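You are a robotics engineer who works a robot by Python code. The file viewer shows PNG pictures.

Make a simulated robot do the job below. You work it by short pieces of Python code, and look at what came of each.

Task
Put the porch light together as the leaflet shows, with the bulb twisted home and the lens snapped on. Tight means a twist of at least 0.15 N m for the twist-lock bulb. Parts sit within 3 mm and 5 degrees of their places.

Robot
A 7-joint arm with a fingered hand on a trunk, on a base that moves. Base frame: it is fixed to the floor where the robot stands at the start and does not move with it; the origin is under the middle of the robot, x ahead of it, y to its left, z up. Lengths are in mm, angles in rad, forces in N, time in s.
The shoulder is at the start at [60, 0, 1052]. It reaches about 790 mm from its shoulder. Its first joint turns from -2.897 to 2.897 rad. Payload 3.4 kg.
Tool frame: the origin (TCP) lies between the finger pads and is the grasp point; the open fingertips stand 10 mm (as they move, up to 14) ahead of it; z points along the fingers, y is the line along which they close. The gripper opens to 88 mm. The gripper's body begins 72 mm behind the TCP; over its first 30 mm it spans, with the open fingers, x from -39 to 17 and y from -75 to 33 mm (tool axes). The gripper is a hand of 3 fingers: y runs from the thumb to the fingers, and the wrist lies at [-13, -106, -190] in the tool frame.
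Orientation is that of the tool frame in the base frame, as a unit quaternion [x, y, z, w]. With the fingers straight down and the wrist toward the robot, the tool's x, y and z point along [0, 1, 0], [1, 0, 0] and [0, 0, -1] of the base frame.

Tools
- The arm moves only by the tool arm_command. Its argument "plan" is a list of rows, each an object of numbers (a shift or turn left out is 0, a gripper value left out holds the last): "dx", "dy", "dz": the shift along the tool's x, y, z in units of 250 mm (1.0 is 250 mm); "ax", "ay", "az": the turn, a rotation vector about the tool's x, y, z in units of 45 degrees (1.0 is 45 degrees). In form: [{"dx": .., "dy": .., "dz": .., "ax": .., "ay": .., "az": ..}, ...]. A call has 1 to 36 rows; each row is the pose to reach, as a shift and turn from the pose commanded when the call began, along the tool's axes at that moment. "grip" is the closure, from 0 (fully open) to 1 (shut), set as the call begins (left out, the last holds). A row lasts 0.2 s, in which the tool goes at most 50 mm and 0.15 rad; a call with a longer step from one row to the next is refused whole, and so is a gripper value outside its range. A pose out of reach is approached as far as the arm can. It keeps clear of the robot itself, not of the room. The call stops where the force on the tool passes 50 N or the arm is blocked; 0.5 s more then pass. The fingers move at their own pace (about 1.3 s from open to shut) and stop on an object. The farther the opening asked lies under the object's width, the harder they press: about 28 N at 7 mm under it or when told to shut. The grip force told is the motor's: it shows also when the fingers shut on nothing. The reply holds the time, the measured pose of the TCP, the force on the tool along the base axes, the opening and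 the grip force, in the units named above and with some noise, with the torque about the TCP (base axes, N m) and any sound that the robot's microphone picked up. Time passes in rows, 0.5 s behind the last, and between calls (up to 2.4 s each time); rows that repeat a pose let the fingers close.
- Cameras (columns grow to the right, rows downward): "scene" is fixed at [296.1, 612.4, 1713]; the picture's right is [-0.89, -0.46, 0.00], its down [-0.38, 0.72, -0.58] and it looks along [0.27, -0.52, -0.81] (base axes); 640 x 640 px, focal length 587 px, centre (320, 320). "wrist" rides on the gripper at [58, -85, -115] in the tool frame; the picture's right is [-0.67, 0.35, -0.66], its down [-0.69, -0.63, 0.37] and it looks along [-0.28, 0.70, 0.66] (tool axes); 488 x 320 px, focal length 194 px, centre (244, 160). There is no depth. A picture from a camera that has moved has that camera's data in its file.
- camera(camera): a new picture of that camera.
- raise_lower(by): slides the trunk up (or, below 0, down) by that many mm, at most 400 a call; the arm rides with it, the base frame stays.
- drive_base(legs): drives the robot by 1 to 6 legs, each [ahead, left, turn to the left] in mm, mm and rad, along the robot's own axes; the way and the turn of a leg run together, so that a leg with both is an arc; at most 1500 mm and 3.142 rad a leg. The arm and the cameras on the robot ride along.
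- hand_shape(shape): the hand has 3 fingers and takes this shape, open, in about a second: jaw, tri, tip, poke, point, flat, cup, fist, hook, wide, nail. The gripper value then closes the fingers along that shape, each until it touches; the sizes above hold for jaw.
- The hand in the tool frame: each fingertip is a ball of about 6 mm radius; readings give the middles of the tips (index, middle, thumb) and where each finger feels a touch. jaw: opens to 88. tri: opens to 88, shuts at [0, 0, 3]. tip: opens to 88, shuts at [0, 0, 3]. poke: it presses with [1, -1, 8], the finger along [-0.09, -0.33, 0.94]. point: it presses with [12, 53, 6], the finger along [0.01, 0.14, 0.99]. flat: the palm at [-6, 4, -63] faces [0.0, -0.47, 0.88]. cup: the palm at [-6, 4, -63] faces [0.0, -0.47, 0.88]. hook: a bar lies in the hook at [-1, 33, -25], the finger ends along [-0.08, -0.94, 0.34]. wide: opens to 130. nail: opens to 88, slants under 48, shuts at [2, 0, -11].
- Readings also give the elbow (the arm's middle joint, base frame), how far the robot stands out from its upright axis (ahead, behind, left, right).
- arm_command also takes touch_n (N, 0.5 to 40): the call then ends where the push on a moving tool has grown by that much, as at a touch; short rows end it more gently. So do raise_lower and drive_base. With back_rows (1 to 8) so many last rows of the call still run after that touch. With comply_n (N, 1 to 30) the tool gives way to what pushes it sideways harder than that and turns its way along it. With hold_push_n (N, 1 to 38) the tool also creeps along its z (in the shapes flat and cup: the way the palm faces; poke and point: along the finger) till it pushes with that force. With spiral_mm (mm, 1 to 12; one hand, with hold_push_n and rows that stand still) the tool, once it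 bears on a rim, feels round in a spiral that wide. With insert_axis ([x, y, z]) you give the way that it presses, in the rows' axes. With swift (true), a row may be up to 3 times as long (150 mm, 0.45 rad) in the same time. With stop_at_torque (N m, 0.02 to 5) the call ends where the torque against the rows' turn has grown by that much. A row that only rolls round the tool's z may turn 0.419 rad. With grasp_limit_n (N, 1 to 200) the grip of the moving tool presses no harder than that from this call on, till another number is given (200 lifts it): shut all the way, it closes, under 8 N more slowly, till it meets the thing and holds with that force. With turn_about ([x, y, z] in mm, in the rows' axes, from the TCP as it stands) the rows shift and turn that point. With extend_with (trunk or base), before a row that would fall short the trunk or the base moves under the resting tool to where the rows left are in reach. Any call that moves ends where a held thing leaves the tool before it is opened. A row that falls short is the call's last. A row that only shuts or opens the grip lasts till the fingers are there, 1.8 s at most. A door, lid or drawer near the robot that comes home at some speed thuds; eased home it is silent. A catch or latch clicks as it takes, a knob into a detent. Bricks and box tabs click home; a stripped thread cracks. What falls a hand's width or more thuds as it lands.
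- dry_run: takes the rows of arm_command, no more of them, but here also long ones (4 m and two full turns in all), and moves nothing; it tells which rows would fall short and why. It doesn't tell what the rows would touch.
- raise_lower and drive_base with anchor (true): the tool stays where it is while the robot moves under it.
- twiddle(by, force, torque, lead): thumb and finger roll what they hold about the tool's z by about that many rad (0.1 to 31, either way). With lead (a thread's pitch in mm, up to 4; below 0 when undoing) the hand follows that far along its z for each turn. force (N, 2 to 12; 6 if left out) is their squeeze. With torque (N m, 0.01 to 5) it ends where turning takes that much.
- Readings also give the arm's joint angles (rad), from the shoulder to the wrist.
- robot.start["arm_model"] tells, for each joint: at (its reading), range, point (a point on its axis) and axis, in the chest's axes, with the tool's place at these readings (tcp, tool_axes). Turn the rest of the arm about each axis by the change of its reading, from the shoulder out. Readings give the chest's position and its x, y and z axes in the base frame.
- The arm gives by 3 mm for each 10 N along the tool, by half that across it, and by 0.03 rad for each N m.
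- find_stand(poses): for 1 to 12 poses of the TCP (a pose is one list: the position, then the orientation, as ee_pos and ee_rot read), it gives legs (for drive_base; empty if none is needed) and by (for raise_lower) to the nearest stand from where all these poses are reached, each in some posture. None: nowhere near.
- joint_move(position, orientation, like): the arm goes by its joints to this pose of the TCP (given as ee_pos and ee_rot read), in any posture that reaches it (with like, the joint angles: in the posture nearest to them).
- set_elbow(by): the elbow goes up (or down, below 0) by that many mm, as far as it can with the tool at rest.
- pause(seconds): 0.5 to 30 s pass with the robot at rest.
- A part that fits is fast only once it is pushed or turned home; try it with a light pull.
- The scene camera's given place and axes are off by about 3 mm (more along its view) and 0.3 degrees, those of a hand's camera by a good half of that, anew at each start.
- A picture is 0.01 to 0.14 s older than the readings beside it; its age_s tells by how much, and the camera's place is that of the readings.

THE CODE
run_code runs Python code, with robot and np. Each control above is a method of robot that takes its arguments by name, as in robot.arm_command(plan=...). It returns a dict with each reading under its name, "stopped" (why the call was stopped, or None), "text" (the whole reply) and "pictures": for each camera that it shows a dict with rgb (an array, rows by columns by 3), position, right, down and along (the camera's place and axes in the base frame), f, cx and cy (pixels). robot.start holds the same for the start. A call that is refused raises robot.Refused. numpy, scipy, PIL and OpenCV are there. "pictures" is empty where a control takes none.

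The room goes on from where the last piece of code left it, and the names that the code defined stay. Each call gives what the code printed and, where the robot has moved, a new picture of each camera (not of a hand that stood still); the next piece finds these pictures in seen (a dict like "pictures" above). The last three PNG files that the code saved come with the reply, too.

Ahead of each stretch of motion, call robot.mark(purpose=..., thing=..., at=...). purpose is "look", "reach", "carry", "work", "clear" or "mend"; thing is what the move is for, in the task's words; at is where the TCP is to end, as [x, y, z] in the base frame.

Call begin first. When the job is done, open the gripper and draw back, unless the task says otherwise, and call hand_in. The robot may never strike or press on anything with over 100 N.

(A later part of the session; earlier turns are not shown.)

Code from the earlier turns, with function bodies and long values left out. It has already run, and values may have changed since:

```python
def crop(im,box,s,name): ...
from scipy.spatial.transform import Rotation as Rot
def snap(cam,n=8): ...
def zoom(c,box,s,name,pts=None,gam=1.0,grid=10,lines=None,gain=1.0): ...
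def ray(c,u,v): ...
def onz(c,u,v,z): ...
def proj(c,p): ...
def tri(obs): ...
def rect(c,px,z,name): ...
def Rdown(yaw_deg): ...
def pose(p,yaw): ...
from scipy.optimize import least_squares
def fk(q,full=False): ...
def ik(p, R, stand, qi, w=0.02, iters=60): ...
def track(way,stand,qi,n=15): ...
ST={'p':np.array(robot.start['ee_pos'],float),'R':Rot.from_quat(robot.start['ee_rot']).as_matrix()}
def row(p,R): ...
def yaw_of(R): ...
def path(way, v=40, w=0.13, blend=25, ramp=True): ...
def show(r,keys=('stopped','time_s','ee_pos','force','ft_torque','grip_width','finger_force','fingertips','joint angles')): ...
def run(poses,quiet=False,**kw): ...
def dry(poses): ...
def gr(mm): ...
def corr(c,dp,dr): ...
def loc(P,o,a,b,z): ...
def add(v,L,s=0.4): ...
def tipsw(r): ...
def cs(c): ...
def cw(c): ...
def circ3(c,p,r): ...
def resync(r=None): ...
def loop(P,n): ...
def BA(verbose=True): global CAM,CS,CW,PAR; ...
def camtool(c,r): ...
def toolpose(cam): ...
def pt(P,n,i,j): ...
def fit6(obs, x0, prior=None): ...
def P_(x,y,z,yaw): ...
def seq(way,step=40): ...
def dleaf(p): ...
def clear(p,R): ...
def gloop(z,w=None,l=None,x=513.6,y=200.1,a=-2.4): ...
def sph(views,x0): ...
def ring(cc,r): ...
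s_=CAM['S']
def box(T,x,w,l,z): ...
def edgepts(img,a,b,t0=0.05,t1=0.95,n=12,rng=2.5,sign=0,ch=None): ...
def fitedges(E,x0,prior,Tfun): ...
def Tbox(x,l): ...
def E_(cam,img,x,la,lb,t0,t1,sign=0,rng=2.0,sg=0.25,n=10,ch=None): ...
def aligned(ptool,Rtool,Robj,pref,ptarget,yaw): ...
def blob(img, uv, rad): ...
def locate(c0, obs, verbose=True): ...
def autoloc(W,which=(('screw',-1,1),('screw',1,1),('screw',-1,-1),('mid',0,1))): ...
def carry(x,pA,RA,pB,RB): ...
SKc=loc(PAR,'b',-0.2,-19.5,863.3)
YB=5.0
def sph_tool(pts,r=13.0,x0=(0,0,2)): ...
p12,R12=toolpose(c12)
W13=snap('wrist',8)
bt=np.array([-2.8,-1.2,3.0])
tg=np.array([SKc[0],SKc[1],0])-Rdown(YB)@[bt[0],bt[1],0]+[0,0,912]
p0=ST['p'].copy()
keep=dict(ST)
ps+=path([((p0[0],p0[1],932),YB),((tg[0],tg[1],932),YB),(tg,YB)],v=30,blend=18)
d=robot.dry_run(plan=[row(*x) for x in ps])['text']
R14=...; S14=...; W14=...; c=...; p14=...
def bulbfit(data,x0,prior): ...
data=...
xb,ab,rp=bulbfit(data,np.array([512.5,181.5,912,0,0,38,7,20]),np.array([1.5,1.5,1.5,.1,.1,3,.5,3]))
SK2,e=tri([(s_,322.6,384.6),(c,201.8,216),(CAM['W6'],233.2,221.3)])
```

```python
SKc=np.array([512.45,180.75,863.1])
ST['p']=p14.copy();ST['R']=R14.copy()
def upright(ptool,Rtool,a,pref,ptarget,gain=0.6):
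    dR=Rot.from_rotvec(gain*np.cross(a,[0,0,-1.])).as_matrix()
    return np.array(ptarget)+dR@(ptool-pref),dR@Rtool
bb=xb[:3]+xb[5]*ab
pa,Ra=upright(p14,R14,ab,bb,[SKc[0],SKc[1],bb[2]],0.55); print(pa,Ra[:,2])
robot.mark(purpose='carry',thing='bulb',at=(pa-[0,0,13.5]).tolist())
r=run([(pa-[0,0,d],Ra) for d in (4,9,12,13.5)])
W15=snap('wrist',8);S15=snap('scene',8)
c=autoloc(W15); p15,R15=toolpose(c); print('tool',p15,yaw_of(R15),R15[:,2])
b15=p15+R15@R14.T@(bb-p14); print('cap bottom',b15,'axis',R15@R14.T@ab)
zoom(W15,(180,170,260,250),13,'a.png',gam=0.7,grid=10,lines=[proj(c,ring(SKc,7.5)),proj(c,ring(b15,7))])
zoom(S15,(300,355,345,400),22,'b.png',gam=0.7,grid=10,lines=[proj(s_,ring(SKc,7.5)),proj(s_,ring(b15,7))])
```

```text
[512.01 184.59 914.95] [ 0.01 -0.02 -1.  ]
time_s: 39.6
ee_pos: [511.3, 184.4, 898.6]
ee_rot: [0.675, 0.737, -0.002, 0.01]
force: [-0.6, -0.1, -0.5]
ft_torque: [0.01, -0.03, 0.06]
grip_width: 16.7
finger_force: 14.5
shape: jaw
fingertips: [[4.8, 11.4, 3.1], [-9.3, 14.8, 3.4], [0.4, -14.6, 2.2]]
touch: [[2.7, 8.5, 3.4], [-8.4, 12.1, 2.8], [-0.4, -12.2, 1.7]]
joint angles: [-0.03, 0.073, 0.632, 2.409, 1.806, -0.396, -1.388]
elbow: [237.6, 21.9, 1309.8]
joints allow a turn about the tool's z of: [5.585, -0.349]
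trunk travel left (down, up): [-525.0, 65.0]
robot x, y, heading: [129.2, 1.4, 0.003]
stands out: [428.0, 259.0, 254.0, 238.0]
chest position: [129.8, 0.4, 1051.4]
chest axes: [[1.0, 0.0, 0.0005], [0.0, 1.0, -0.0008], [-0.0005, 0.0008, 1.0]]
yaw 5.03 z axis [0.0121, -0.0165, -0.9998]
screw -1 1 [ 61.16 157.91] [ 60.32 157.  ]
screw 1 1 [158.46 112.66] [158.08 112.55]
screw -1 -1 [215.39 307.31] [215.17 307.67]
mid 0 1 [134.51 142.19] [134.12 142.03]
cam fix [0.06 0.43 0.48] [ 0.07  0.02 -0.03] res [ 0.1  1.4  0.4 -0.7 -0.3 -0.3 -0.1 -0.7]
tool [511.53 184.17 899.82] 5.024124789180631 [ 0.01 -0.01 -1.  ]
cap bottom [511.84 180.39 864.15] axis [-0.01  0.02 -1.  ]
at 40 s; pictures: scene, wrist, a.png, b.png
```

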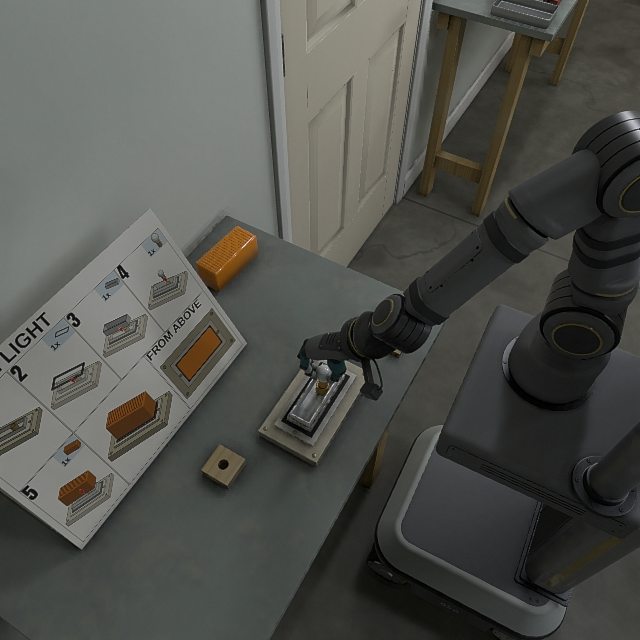

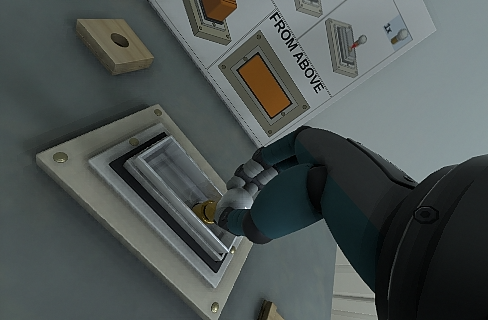

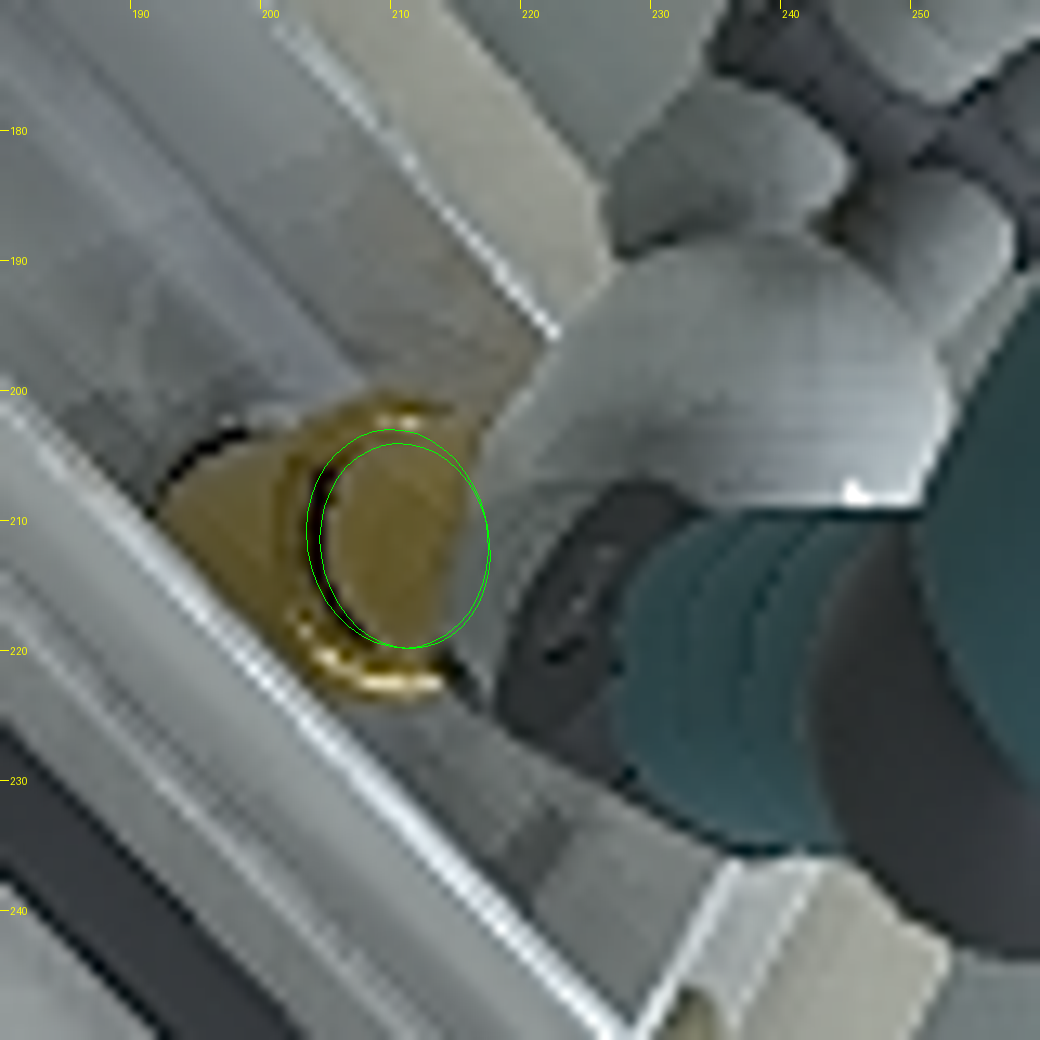

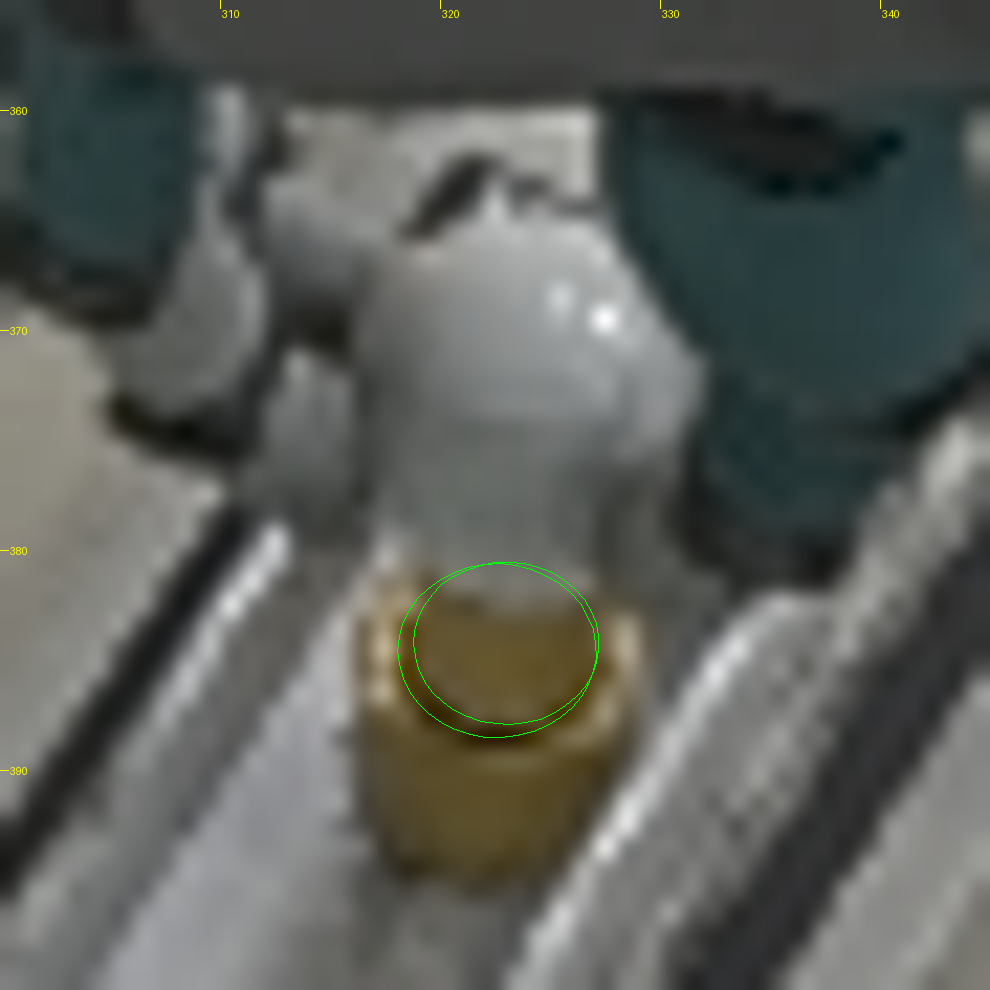

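```python
ST['p']=p15.copy();ST['R']=R15.copy()
pa=p15+[0.4,0.3,0]
robot.mark(purpose='carry',thing='bulb',at=(pa-[0,0,16]).tolist())
r=run([(pa-[0,0,d],R15) for d in (1,3,6,9,12,14,16,18,20)],touch_n=6)
W16=snap('wrist',8);S16=snap('scene',8)
c=autoloc(W16); p16,R16=toolpose(c); print('tool',p16,yaw_of(R16),R16[:,2])
b16=p16+R16@R14.T@(bb-p14); print('cap bottom',b16)
zoom(W16,(180,170,260,250),13,'a.png',gam=0.7,grid=10)
zoom(S16,(300,355,345,400),22,'b.png',gam=0.7,grid=10)
```

```text
time_s: 41.0
ee_pos: [512.0, 184.4, 894.8]
ee_rot: [0.675, 0.738, -0.002, 0.01]
force: [-0.1, 0.9, 2.0]
ft_torque: [0.03, -0.03, -0.01]
grip_width: 15.7
finger_force: 14.0
shape: jaw
fingertips: [[5.5, 11.6, 2.8], [-9.3, 14.8, 3.4], [0.0, -16.1, 2.1]]
touch: [[3.4, 9.6, 3.7], [-7.5, 11.7, 2.1], [-1.0, -11.8, 1.9]]
joint angles: [-0.035, 0.093, 0.627, 2.407, 1.765, -0.401, -1.349]
elbow: [243.5, 20.3, 1308.1]
joints allow a turn about the tool's z of: [5.585, -0.349]
trunk travel left (down, up): [-525.0, 65.0]
robot x, y, heading: [129.2, 1.4, 0.003]
stands out: [430.0, 259.0, 254.0, 238.0]
chest position: [129.8, 0.5, 1051.4]
chest axes: [[1.0, 0.0, 0.0005], [0.0, 1.0, -0.0008], [-0.0005, 0.0008, 1.0]]
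stopped in row 5: the force on the tool changed by as much as was asked; the commanded pose now lies on the row's line, as far along as the tool got
yaw 5.11 z axis [0.0121, -0.0164, -0.9998]
screw -1 1 [ 58.54 156.55] [ 59.81 156.34]
screw 1 1 [158.62 110.89] [159.24 111.6 ]
screw -1 -1 [217.2  309.82] [217.48 309.34]
mid 0 1 [134.21 140.73] [135.02 141.38]
cam fix [-0.11 -0.03 -0.82] [ 0.06 -0.01 -0.02] res [ 0.4  1.3 -0.2 -1.  -0.2  0.3 -0.2 -1.2]
tool [512.19 184.66 896.31] 4.985926440340142 [ 0.01 -0.01 -1.  ]
cap bottom [512.58 180.89 860.64]
at 41 s; pictures: scene, wrist, a.png, b.png
```

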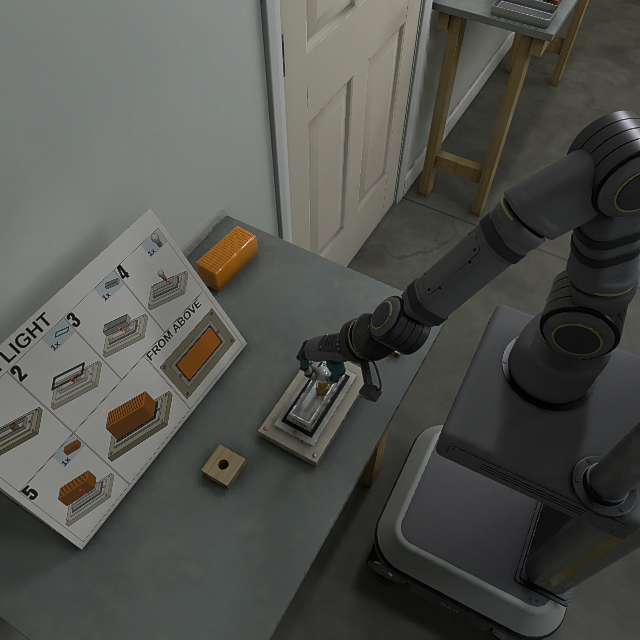

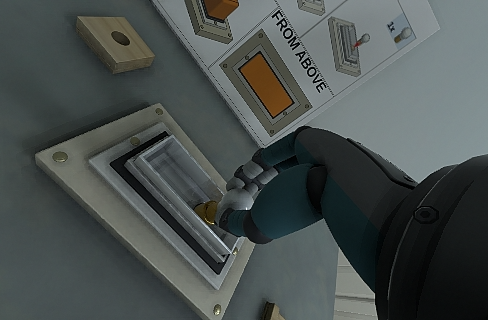

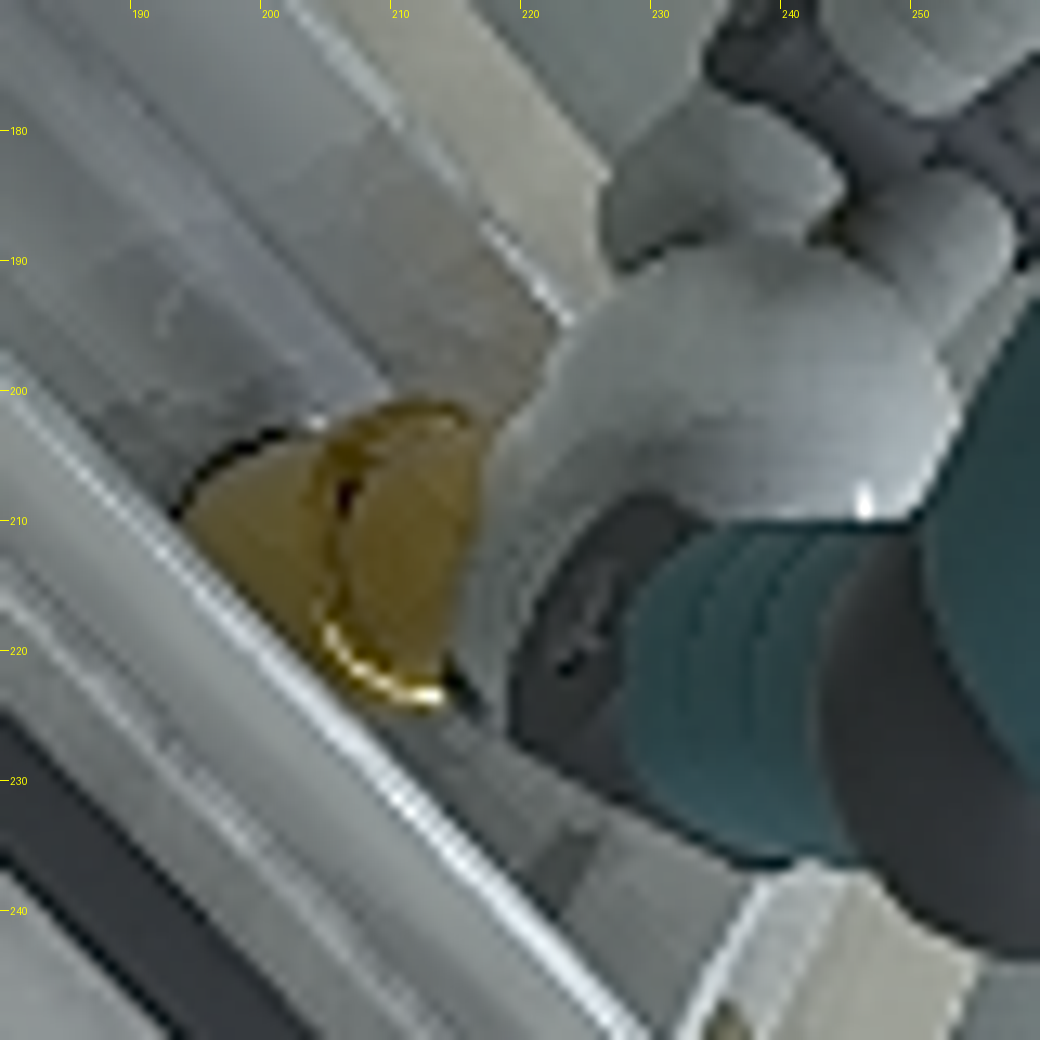

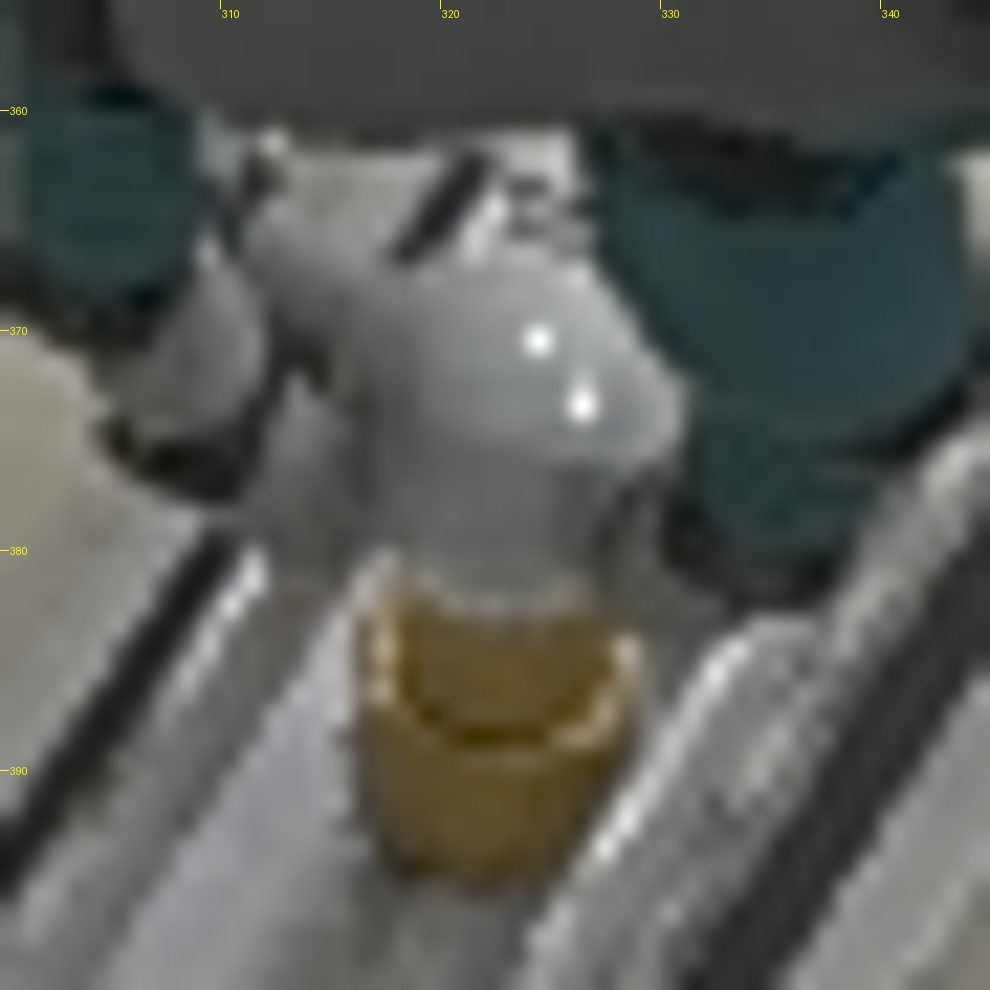

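```python
ST['p']=p16.copy();ST['R']=R16.copy()
robot.mark(purpose='work',thing='bulb',at=(p16-[0,0,11]).tolist())
ax=R16.T@np.array([0,0,-1.])
r=run([(p16,R16)]*3,hold_push_n=9,spiral_mm=1.5,insert_axis=ax.tolist(),grasp_limit_n=18)
W17=snap('wrist',8);S17=snap('scene',8)
c=autoloc(W17); p17,R17=toolpose(c); print('tool',p17,yaw_of(R17),R17[:,2])
b17=p17+R17@R14.T@(bb-p14); print('cap bottom',b17)
zoom(W17,(180,170,260,250),13,'a.png',gam=0.7,grid=10)
zoom(S17,(300,355,345,400),22,'b.png',gam=0.7,grid=10)
```

```text
time_s: 59.0
ee_pos: [510.9, 186.3, 883.1]
ee_rot: [0.675, 0.738, -0.005, 0.01]
force: [-1.7, 2.2, 10.5]
mean force: [-0.39, 1.49, 5.98]
ft_torque: [-0.02, 0.02, -0.09]
grip_width: 14.7
finger_force: 18.5
shape: jaw
fingertips: [[5.1, 10.1, 3.5], [-10.5, 13.7, 3.0], [-1.1, -14.2, 1.4]]
touch: [[2.8, 7.7, 2.9], [-8.8, 10.5, 2.2], [-0.7, -11.5, 1.9]]
joint angles: [-0.061, 0.15, 0.611, 2.4, 1.658, -0.428, -1.246]
elbow: [259.4, 22.9, 1304.8]
joints allow a turn about the tool's z of: [5.585, -4.189]
the tool went since the first touch: [-0.1, 1.2, -1.7]
trunk travel left (down, up): [-525.0, 65.0]
robot x, y, heading: [129.2, 1.4, 0.003]
stands out: [429.0, 259.0, 257.0, 238.0]
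chest position: [128.7, 1.2, 1051.0]
chest axes: [[1.0, 0.0, 0.0012], [0.0, 1.0, -0.0006], [-0.0012, 0.0006, 1.0]]
yaw 5.11 z axis [0.008, -0.0209, -0.9998]
screw -1 1 [ 62.67 153.42] [ 63.23 152.1 ]
screw 1 1 [164.94 107.25] [165.23 106.67]
screw -1 -1 [226.73 313.98] [227.12 312.75]
mid 0 1 [140.75 137.63] [141.63 137.18]
cam fix [-0.31  0.62 -0.26] [-0.02  0.01 -0.01] res [ 0.8  0.9  0.3 -0.2 -0.1  0.4 -1.2 -1.2]
tool [512.4  186.9  884.45] 4.97534222594792 [ 0.01 -0.02 -1.  ]
cap bottom [512.71 183.01 848.79]
at 59 s; pictures: scene, wrist, a.png, b.png
```

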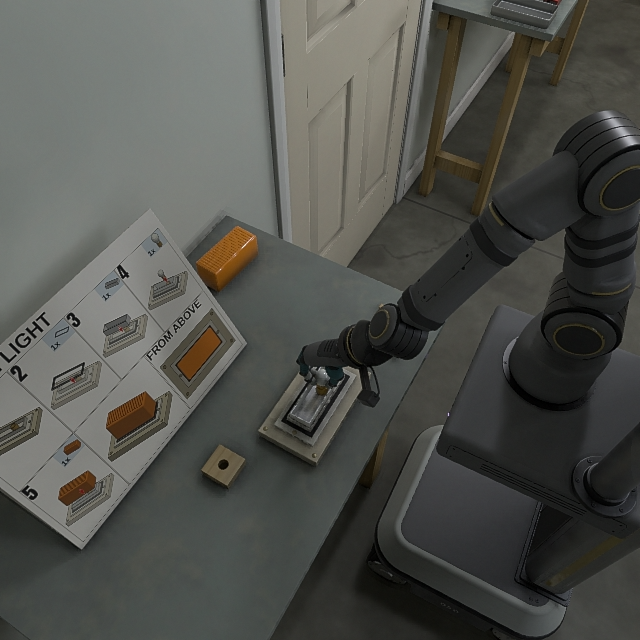

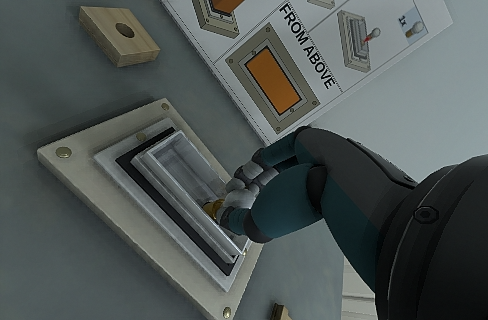

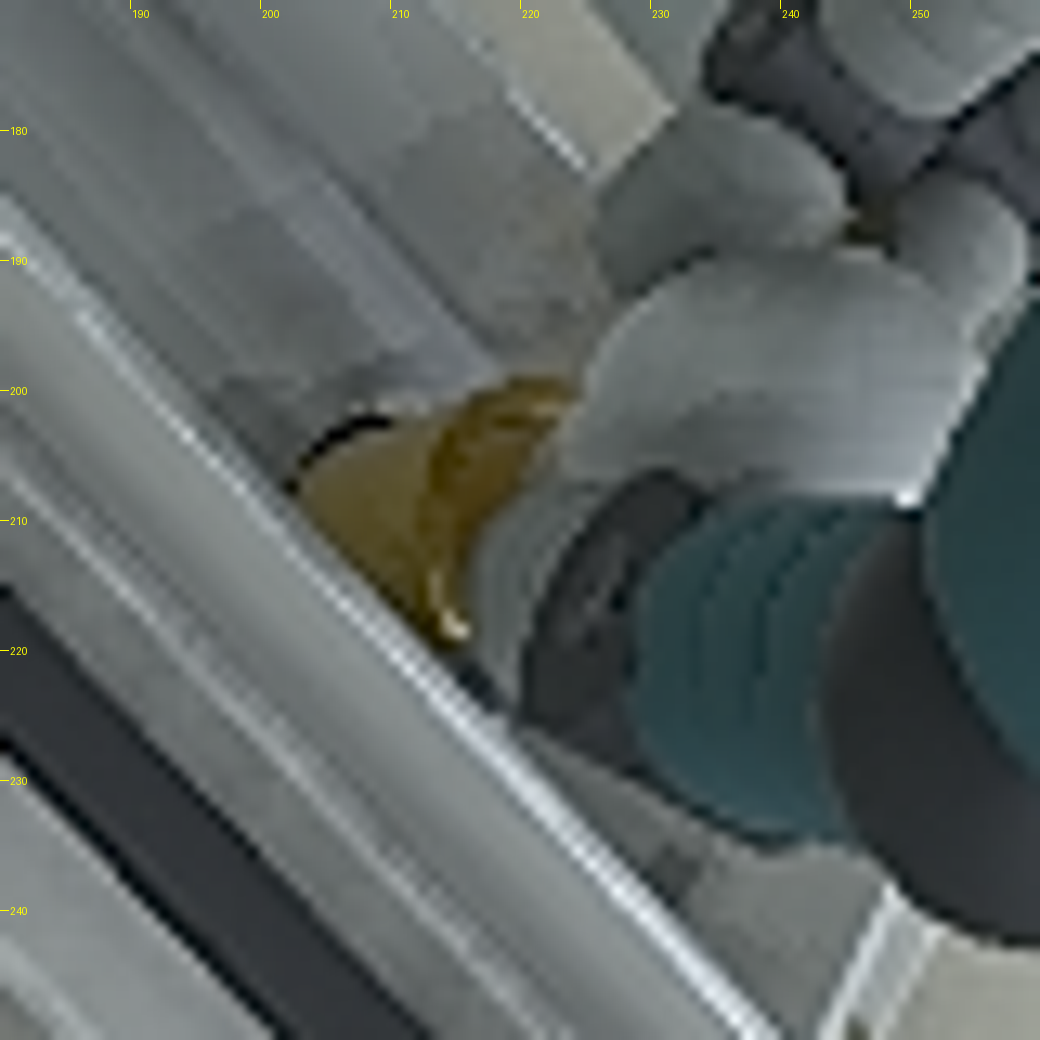

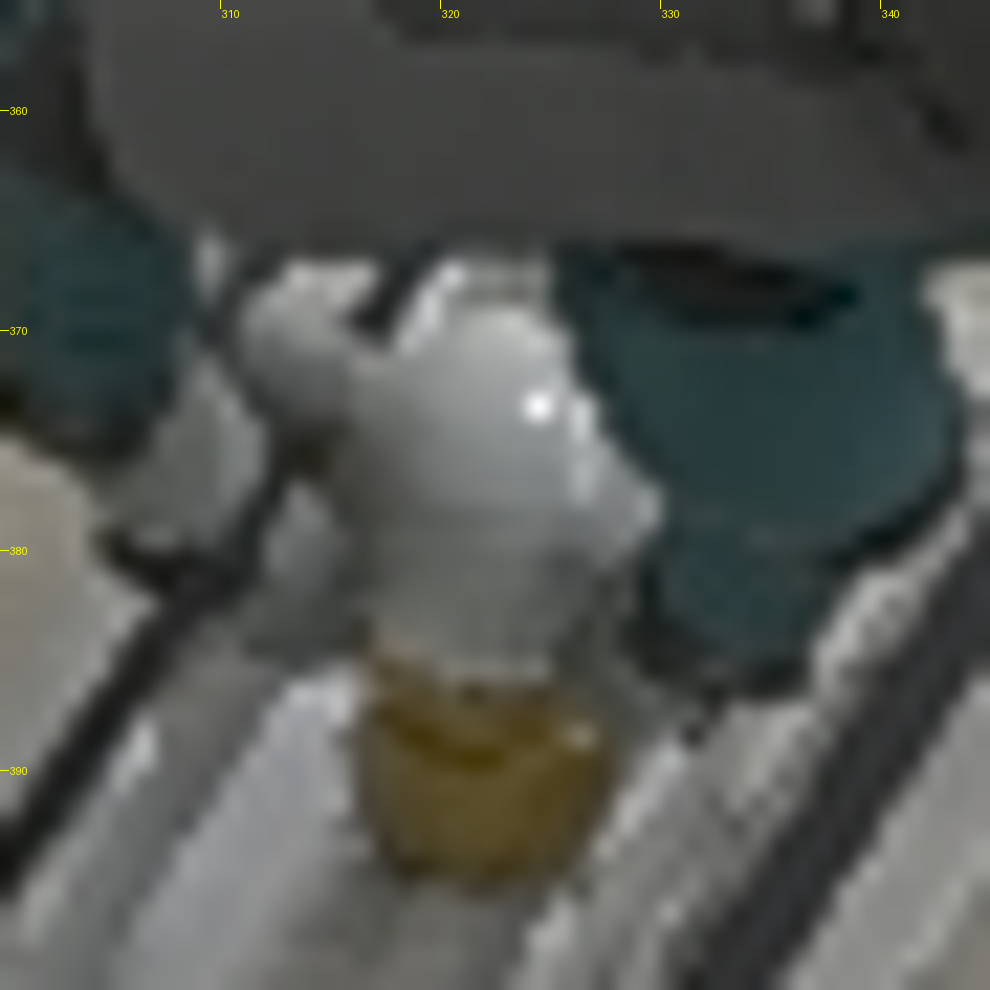

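```python
def sphfit(views,x0,r=13.05,prior=(1.5,1.5,5)):
    def f(x):
        o=[]
        for cam,pts in views:
            for u,v in pts:
                d=ray(cam,u,v); q=x[:3]-cam['position']; o.append((np.linalg.norm(np.cross(d,q))-r)/np.linalg.norm(q)*cam['f']/0.4)
        return np.r_[o,(x-x0)/prior]
    s=least_squares(f,np.array(x0,float)); print('sphere',s.x,np.round(s.fun,1),np.sqrt(np.diag(np.linalg.inv(s.jac.T@s.jac)))); return s.x
sc17=sphfit([(c,[(225,199),(227,194.7),(232,190.5),(248,189.8),(253,194),(255.6,198.5)]),(s_,[(322.5,369.1),(316.3,371.3),(330.3,378)])],np.array([512.45,180.75,886]))
print('in tool',R17.T@(sc17-p17),'cap bottom z',sc17[2]-34.3,'top',sc17[2]+13)
zoom(W17,(190,170,270,250),13,'a.png',gam=0.7,grid=10,lines=[circ3(c,sc17,13.05),proj(c,ring(SKc,7.5)),proj(c,ring([SKc[0],SKc[1],sc17[2]-17.5],7))])
zoom(S17,(300,355,345,400),22,'b.png',gam=0.7,grid=10,lines=[circ3(s_,sc17,13.05),proj(s_,ring([SKc[0],SKc[1],sc17[2]-17.5],7))])
```

```text
sphere [513.6  180.28 885.46] [-0.3  0.5 -0.2  0.2 -0.1 -0.3  0.4  0.9  0.4  0.8 -0.3 -0.1] [0.6  0.35 0.72]
in tool [-6.72  0.63 -0.88] cap bottom z 851.1595712574657 top 898.4595712574657
at 59 s; pictures: a.png, b.png
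```

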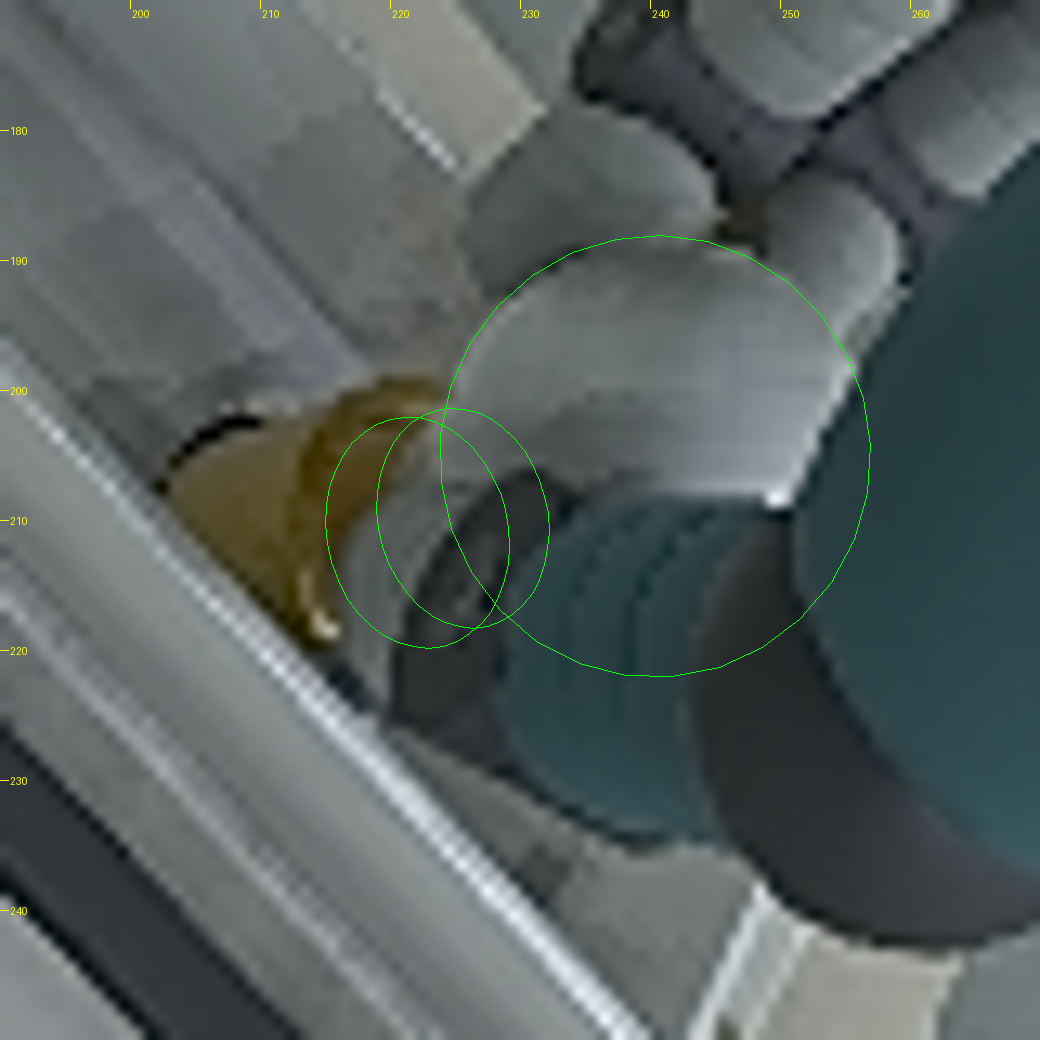

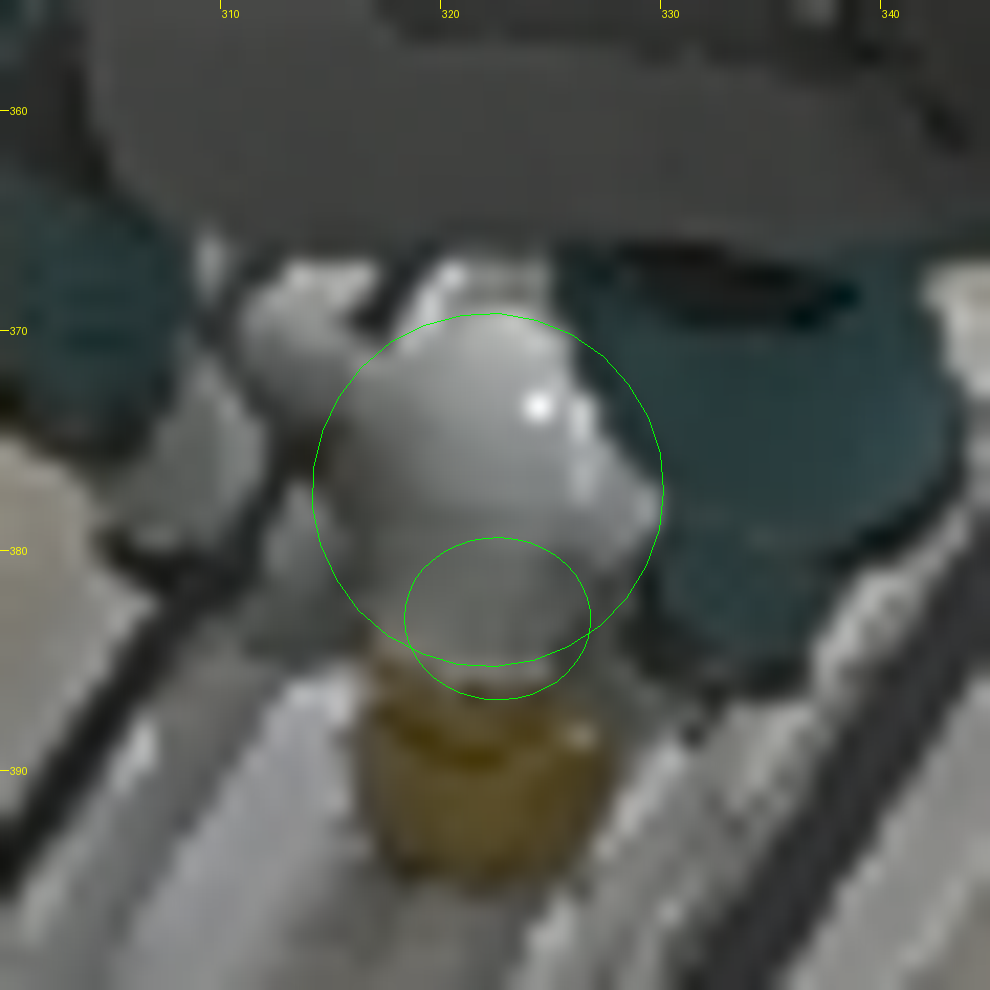

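```python
ST['p']=p17.copy();ST['R']=R17.copy()
piv=np.array([512.7,180.6,p17[2]])
def twist_poses(p,R,piv,angs,shrink=None):
    out=[]
    for k,a in enumerate(angs):
        Rz=Rot.from_euler('z',-a).as_matrix(); off=p-piv
        if shrink: off=off*(1-(1-shrink)*min(1,(k+1)/4))
        out.append((piv+Rz@off,Rz@R))
    return out
angs=np.cumsum([0.03,0.05]+[0.07]*28)
ps=twist_poses(p17,R17,piv,angs,shrink=0.75)
d=robot.dry_run(plan=[row(*x) for x in ps])['text']; print(d, np.min([clear(*x) for x in ps],0))
robot.mark(purpose='work',thing='bulb',at=ps[-1][0].tolist())
if d.startswith('every row'):
    r=run(ps,hold_push_n=6,stop_at_torque=0.2)
    W18=snap('wrist',8);S18=snap('scene',8)
    zoom(W18,(170,150,290,270),9,'a.png',gam=0.7,grid=10)
    zoom(S18,(285,345,365,425),13,'b.png',gam=0.7,grid=10)
```

```text
every row is in reach
fingertips at the last pose, as now bent (base frame): [[518.0, 167.0, 878.0], [503.0, 169.0, 878.0], [523.0, 192.0, 879.0]] [248 234 159 139 166]
time_s: 66.8
ee_pos: [520.5, 176.0, 877.2]
ee_rot: [0.982, -0.189, -0.009, 0.008]
force: [5.4, -7.0, 1.0]
ft_torque: [0.03, 0.01, 0.08]
grip_width: 6.4
finger_force: 17.9
shape: jaw
fingertips: [[5.7, 6.1, 2.8], [-9.3, 11.0, 3.1], [6.2, -0.3, -2.0]]
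touch: [-, [-9.5, 8.1, 1.2], -]
joint angles: [-0.302, 0.747, 0.487, 1.553, 2.583, -1.592, -0.229]
elbow: [376.7, 74.3, 1221.2]
joints allow a turn about the tool's z of: [3.491, -6.283]
trunk travel left (down, up): [-525.0, 65.0]
robot x, y, heading: [129.2, 1.4, 0.003]
stands out: [504.0, 259.0, 341.0, 238.0]
chest position: [130.3, 0.6, 1051.6]
chest axes: [[1.0, 0.0, -0.0003], [0.0, 1.0, -0.0001], [0.0003, 0.0001, 1.0]]
yaw -111.78 z axis [-0.0207, -0.0123, -0.9997]
at 67 s; pictures: scene, wrist, a.png, b.png
```

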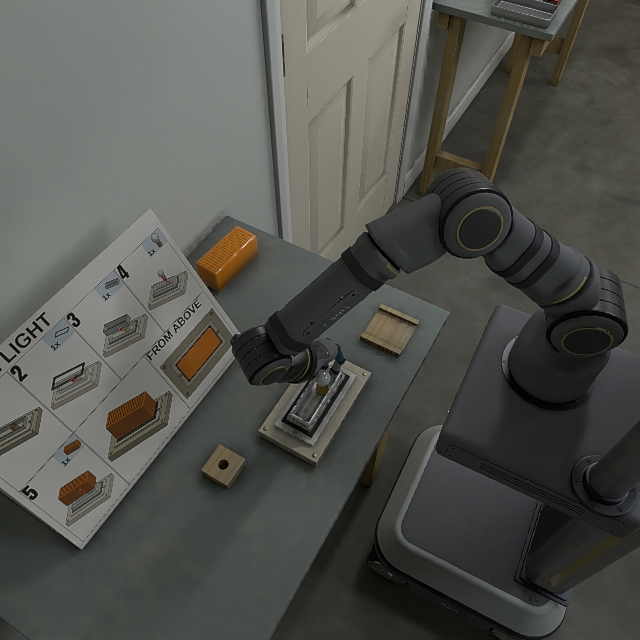

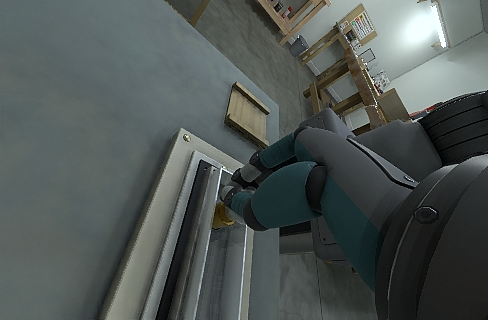

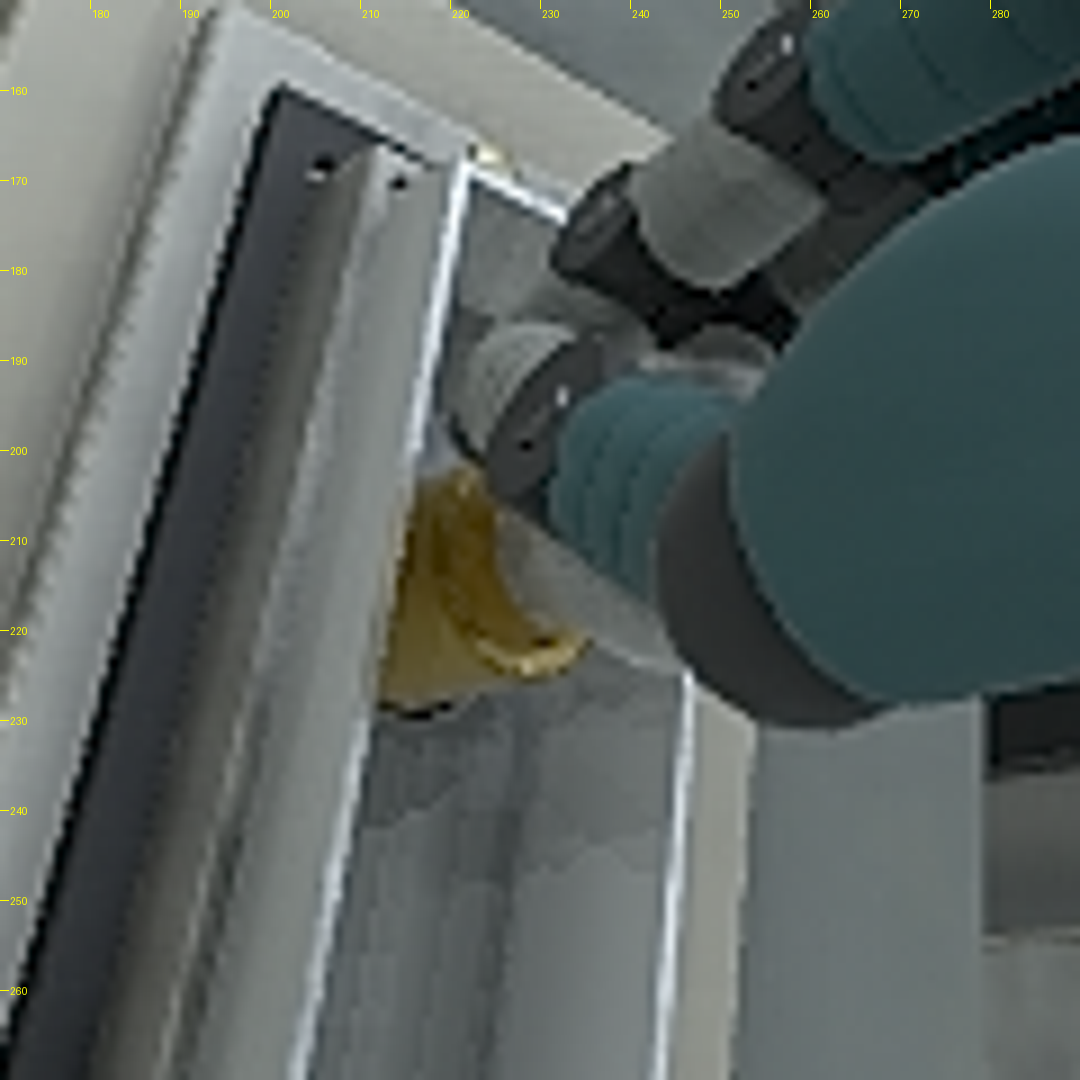

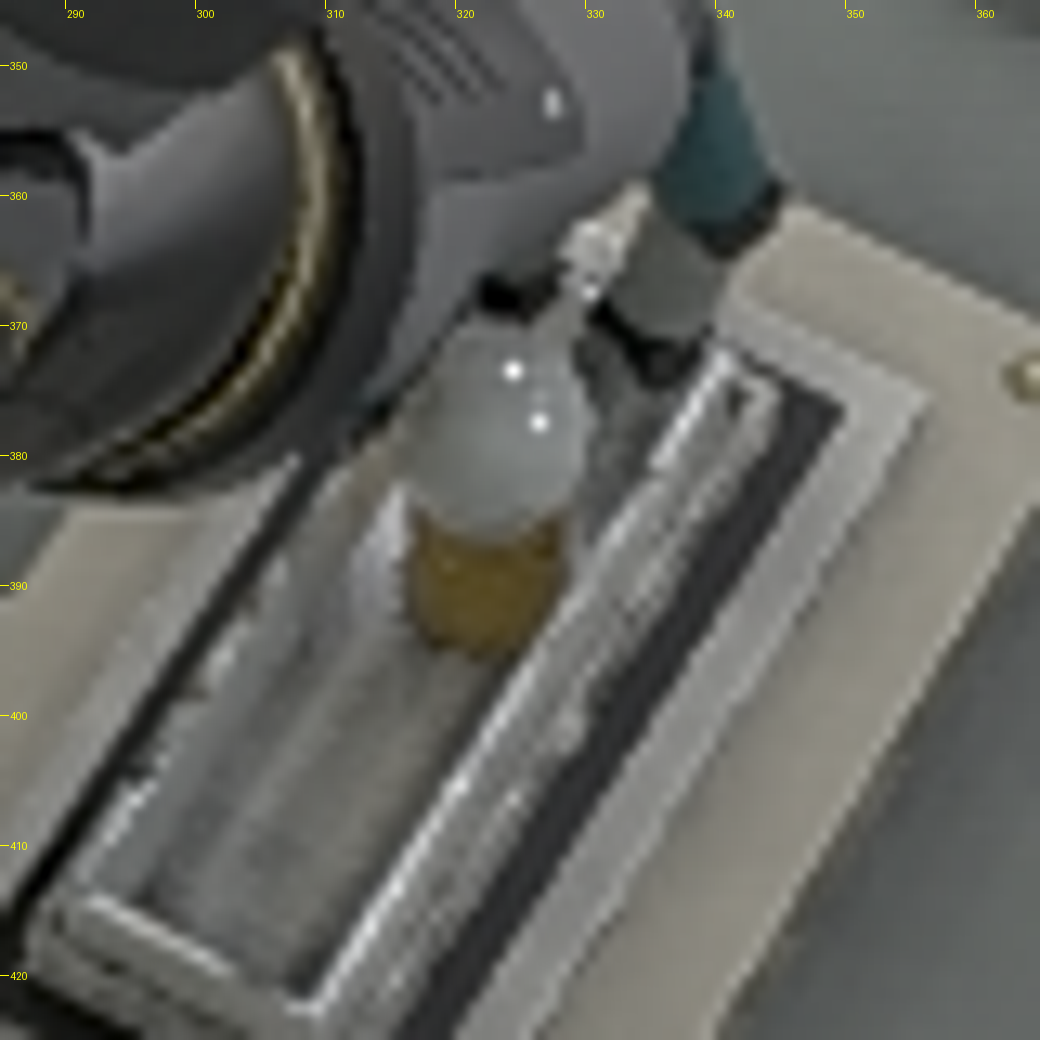

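```python
p0=ST['p'].copy();R0=ST['R'].copy(); YT=-112.0; Rt=Rdown(YT)
SC=np.array([512.6,180.7,885.8])
tg=SC-Rt@[-1.2,-0.5,3.0]; print(tg)
robot.mark(purpose='mend',thing='bulb',at=tg.tolist())
ex_=R0[:,0]
ps=[(p0+2.5*ex_+[0,0,3],R0),(p0+3.5*ex_+[0,0,6],R0),(p0+2.5*ex_+[0,0,9],Rt),((p0+[0,0,11.5])*0.65+tg*0.35,Rt),((p0+[0,0,11.5])*0.2+tg*0.8,Rt),(tg,Rt)]
r=run(ps,grip=gr(46))
W19=snap('wrist',8);S19=snap('scene',8)
zoom(W19,(170,130,290,270),8,'a.png',gam=0.7,grid=10,lines=[circ3(cw(W19),SC,13.05)])
zoom(S19,(285,345,365,425),13,'b.png',gam=0.7,grid=10,lines=[circ3(s_,SC,13.05)])
```

```text
[513.53 179.79 888.8 ]
time_s: 68.4
ee_pos: [511.2, 180.4, 888.7]
ee_rot: [0.982, -0.19, 0.0, -0.002]
force: [0.1, -0.9, 0.2]
ft_torque: [0.0, -0.02, -0.01]
grip_width: 46.0
finger_force: 0.0
shape: jaw
fingertips: [[5.2, 29.4, 3.9], [-9.0, 29.1, 2.6], [0.4, -30.5, 2.0]]
joint angles: [-0.297, 0.691, 0.506, 1.599, 2.602, -1.578, -0.208]
elbow: [366.6, 73.1, 1234.3]
joints allow a turn about the tool's z of: [3.491, -2.443]
trunk travel left (down, up): [-525.0, 65.0]
robot x, y, heading: [129.2, 1.4, 0.003]
stands out: [493.0, 259.0, 344.0, 238.0]
chest position: [129.9, 0.5, 1052.1]
chest axes: [[1.0, -0.0001, 0.0002], [0.0001, 1.0, -0.001], [-0.0002, 0.001, 1.0]]
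yaw -111.90 z axis [0.0008, 0.0039, -1.0]
at 68 s; pictures: scene, wrist, a.png, b.png
```

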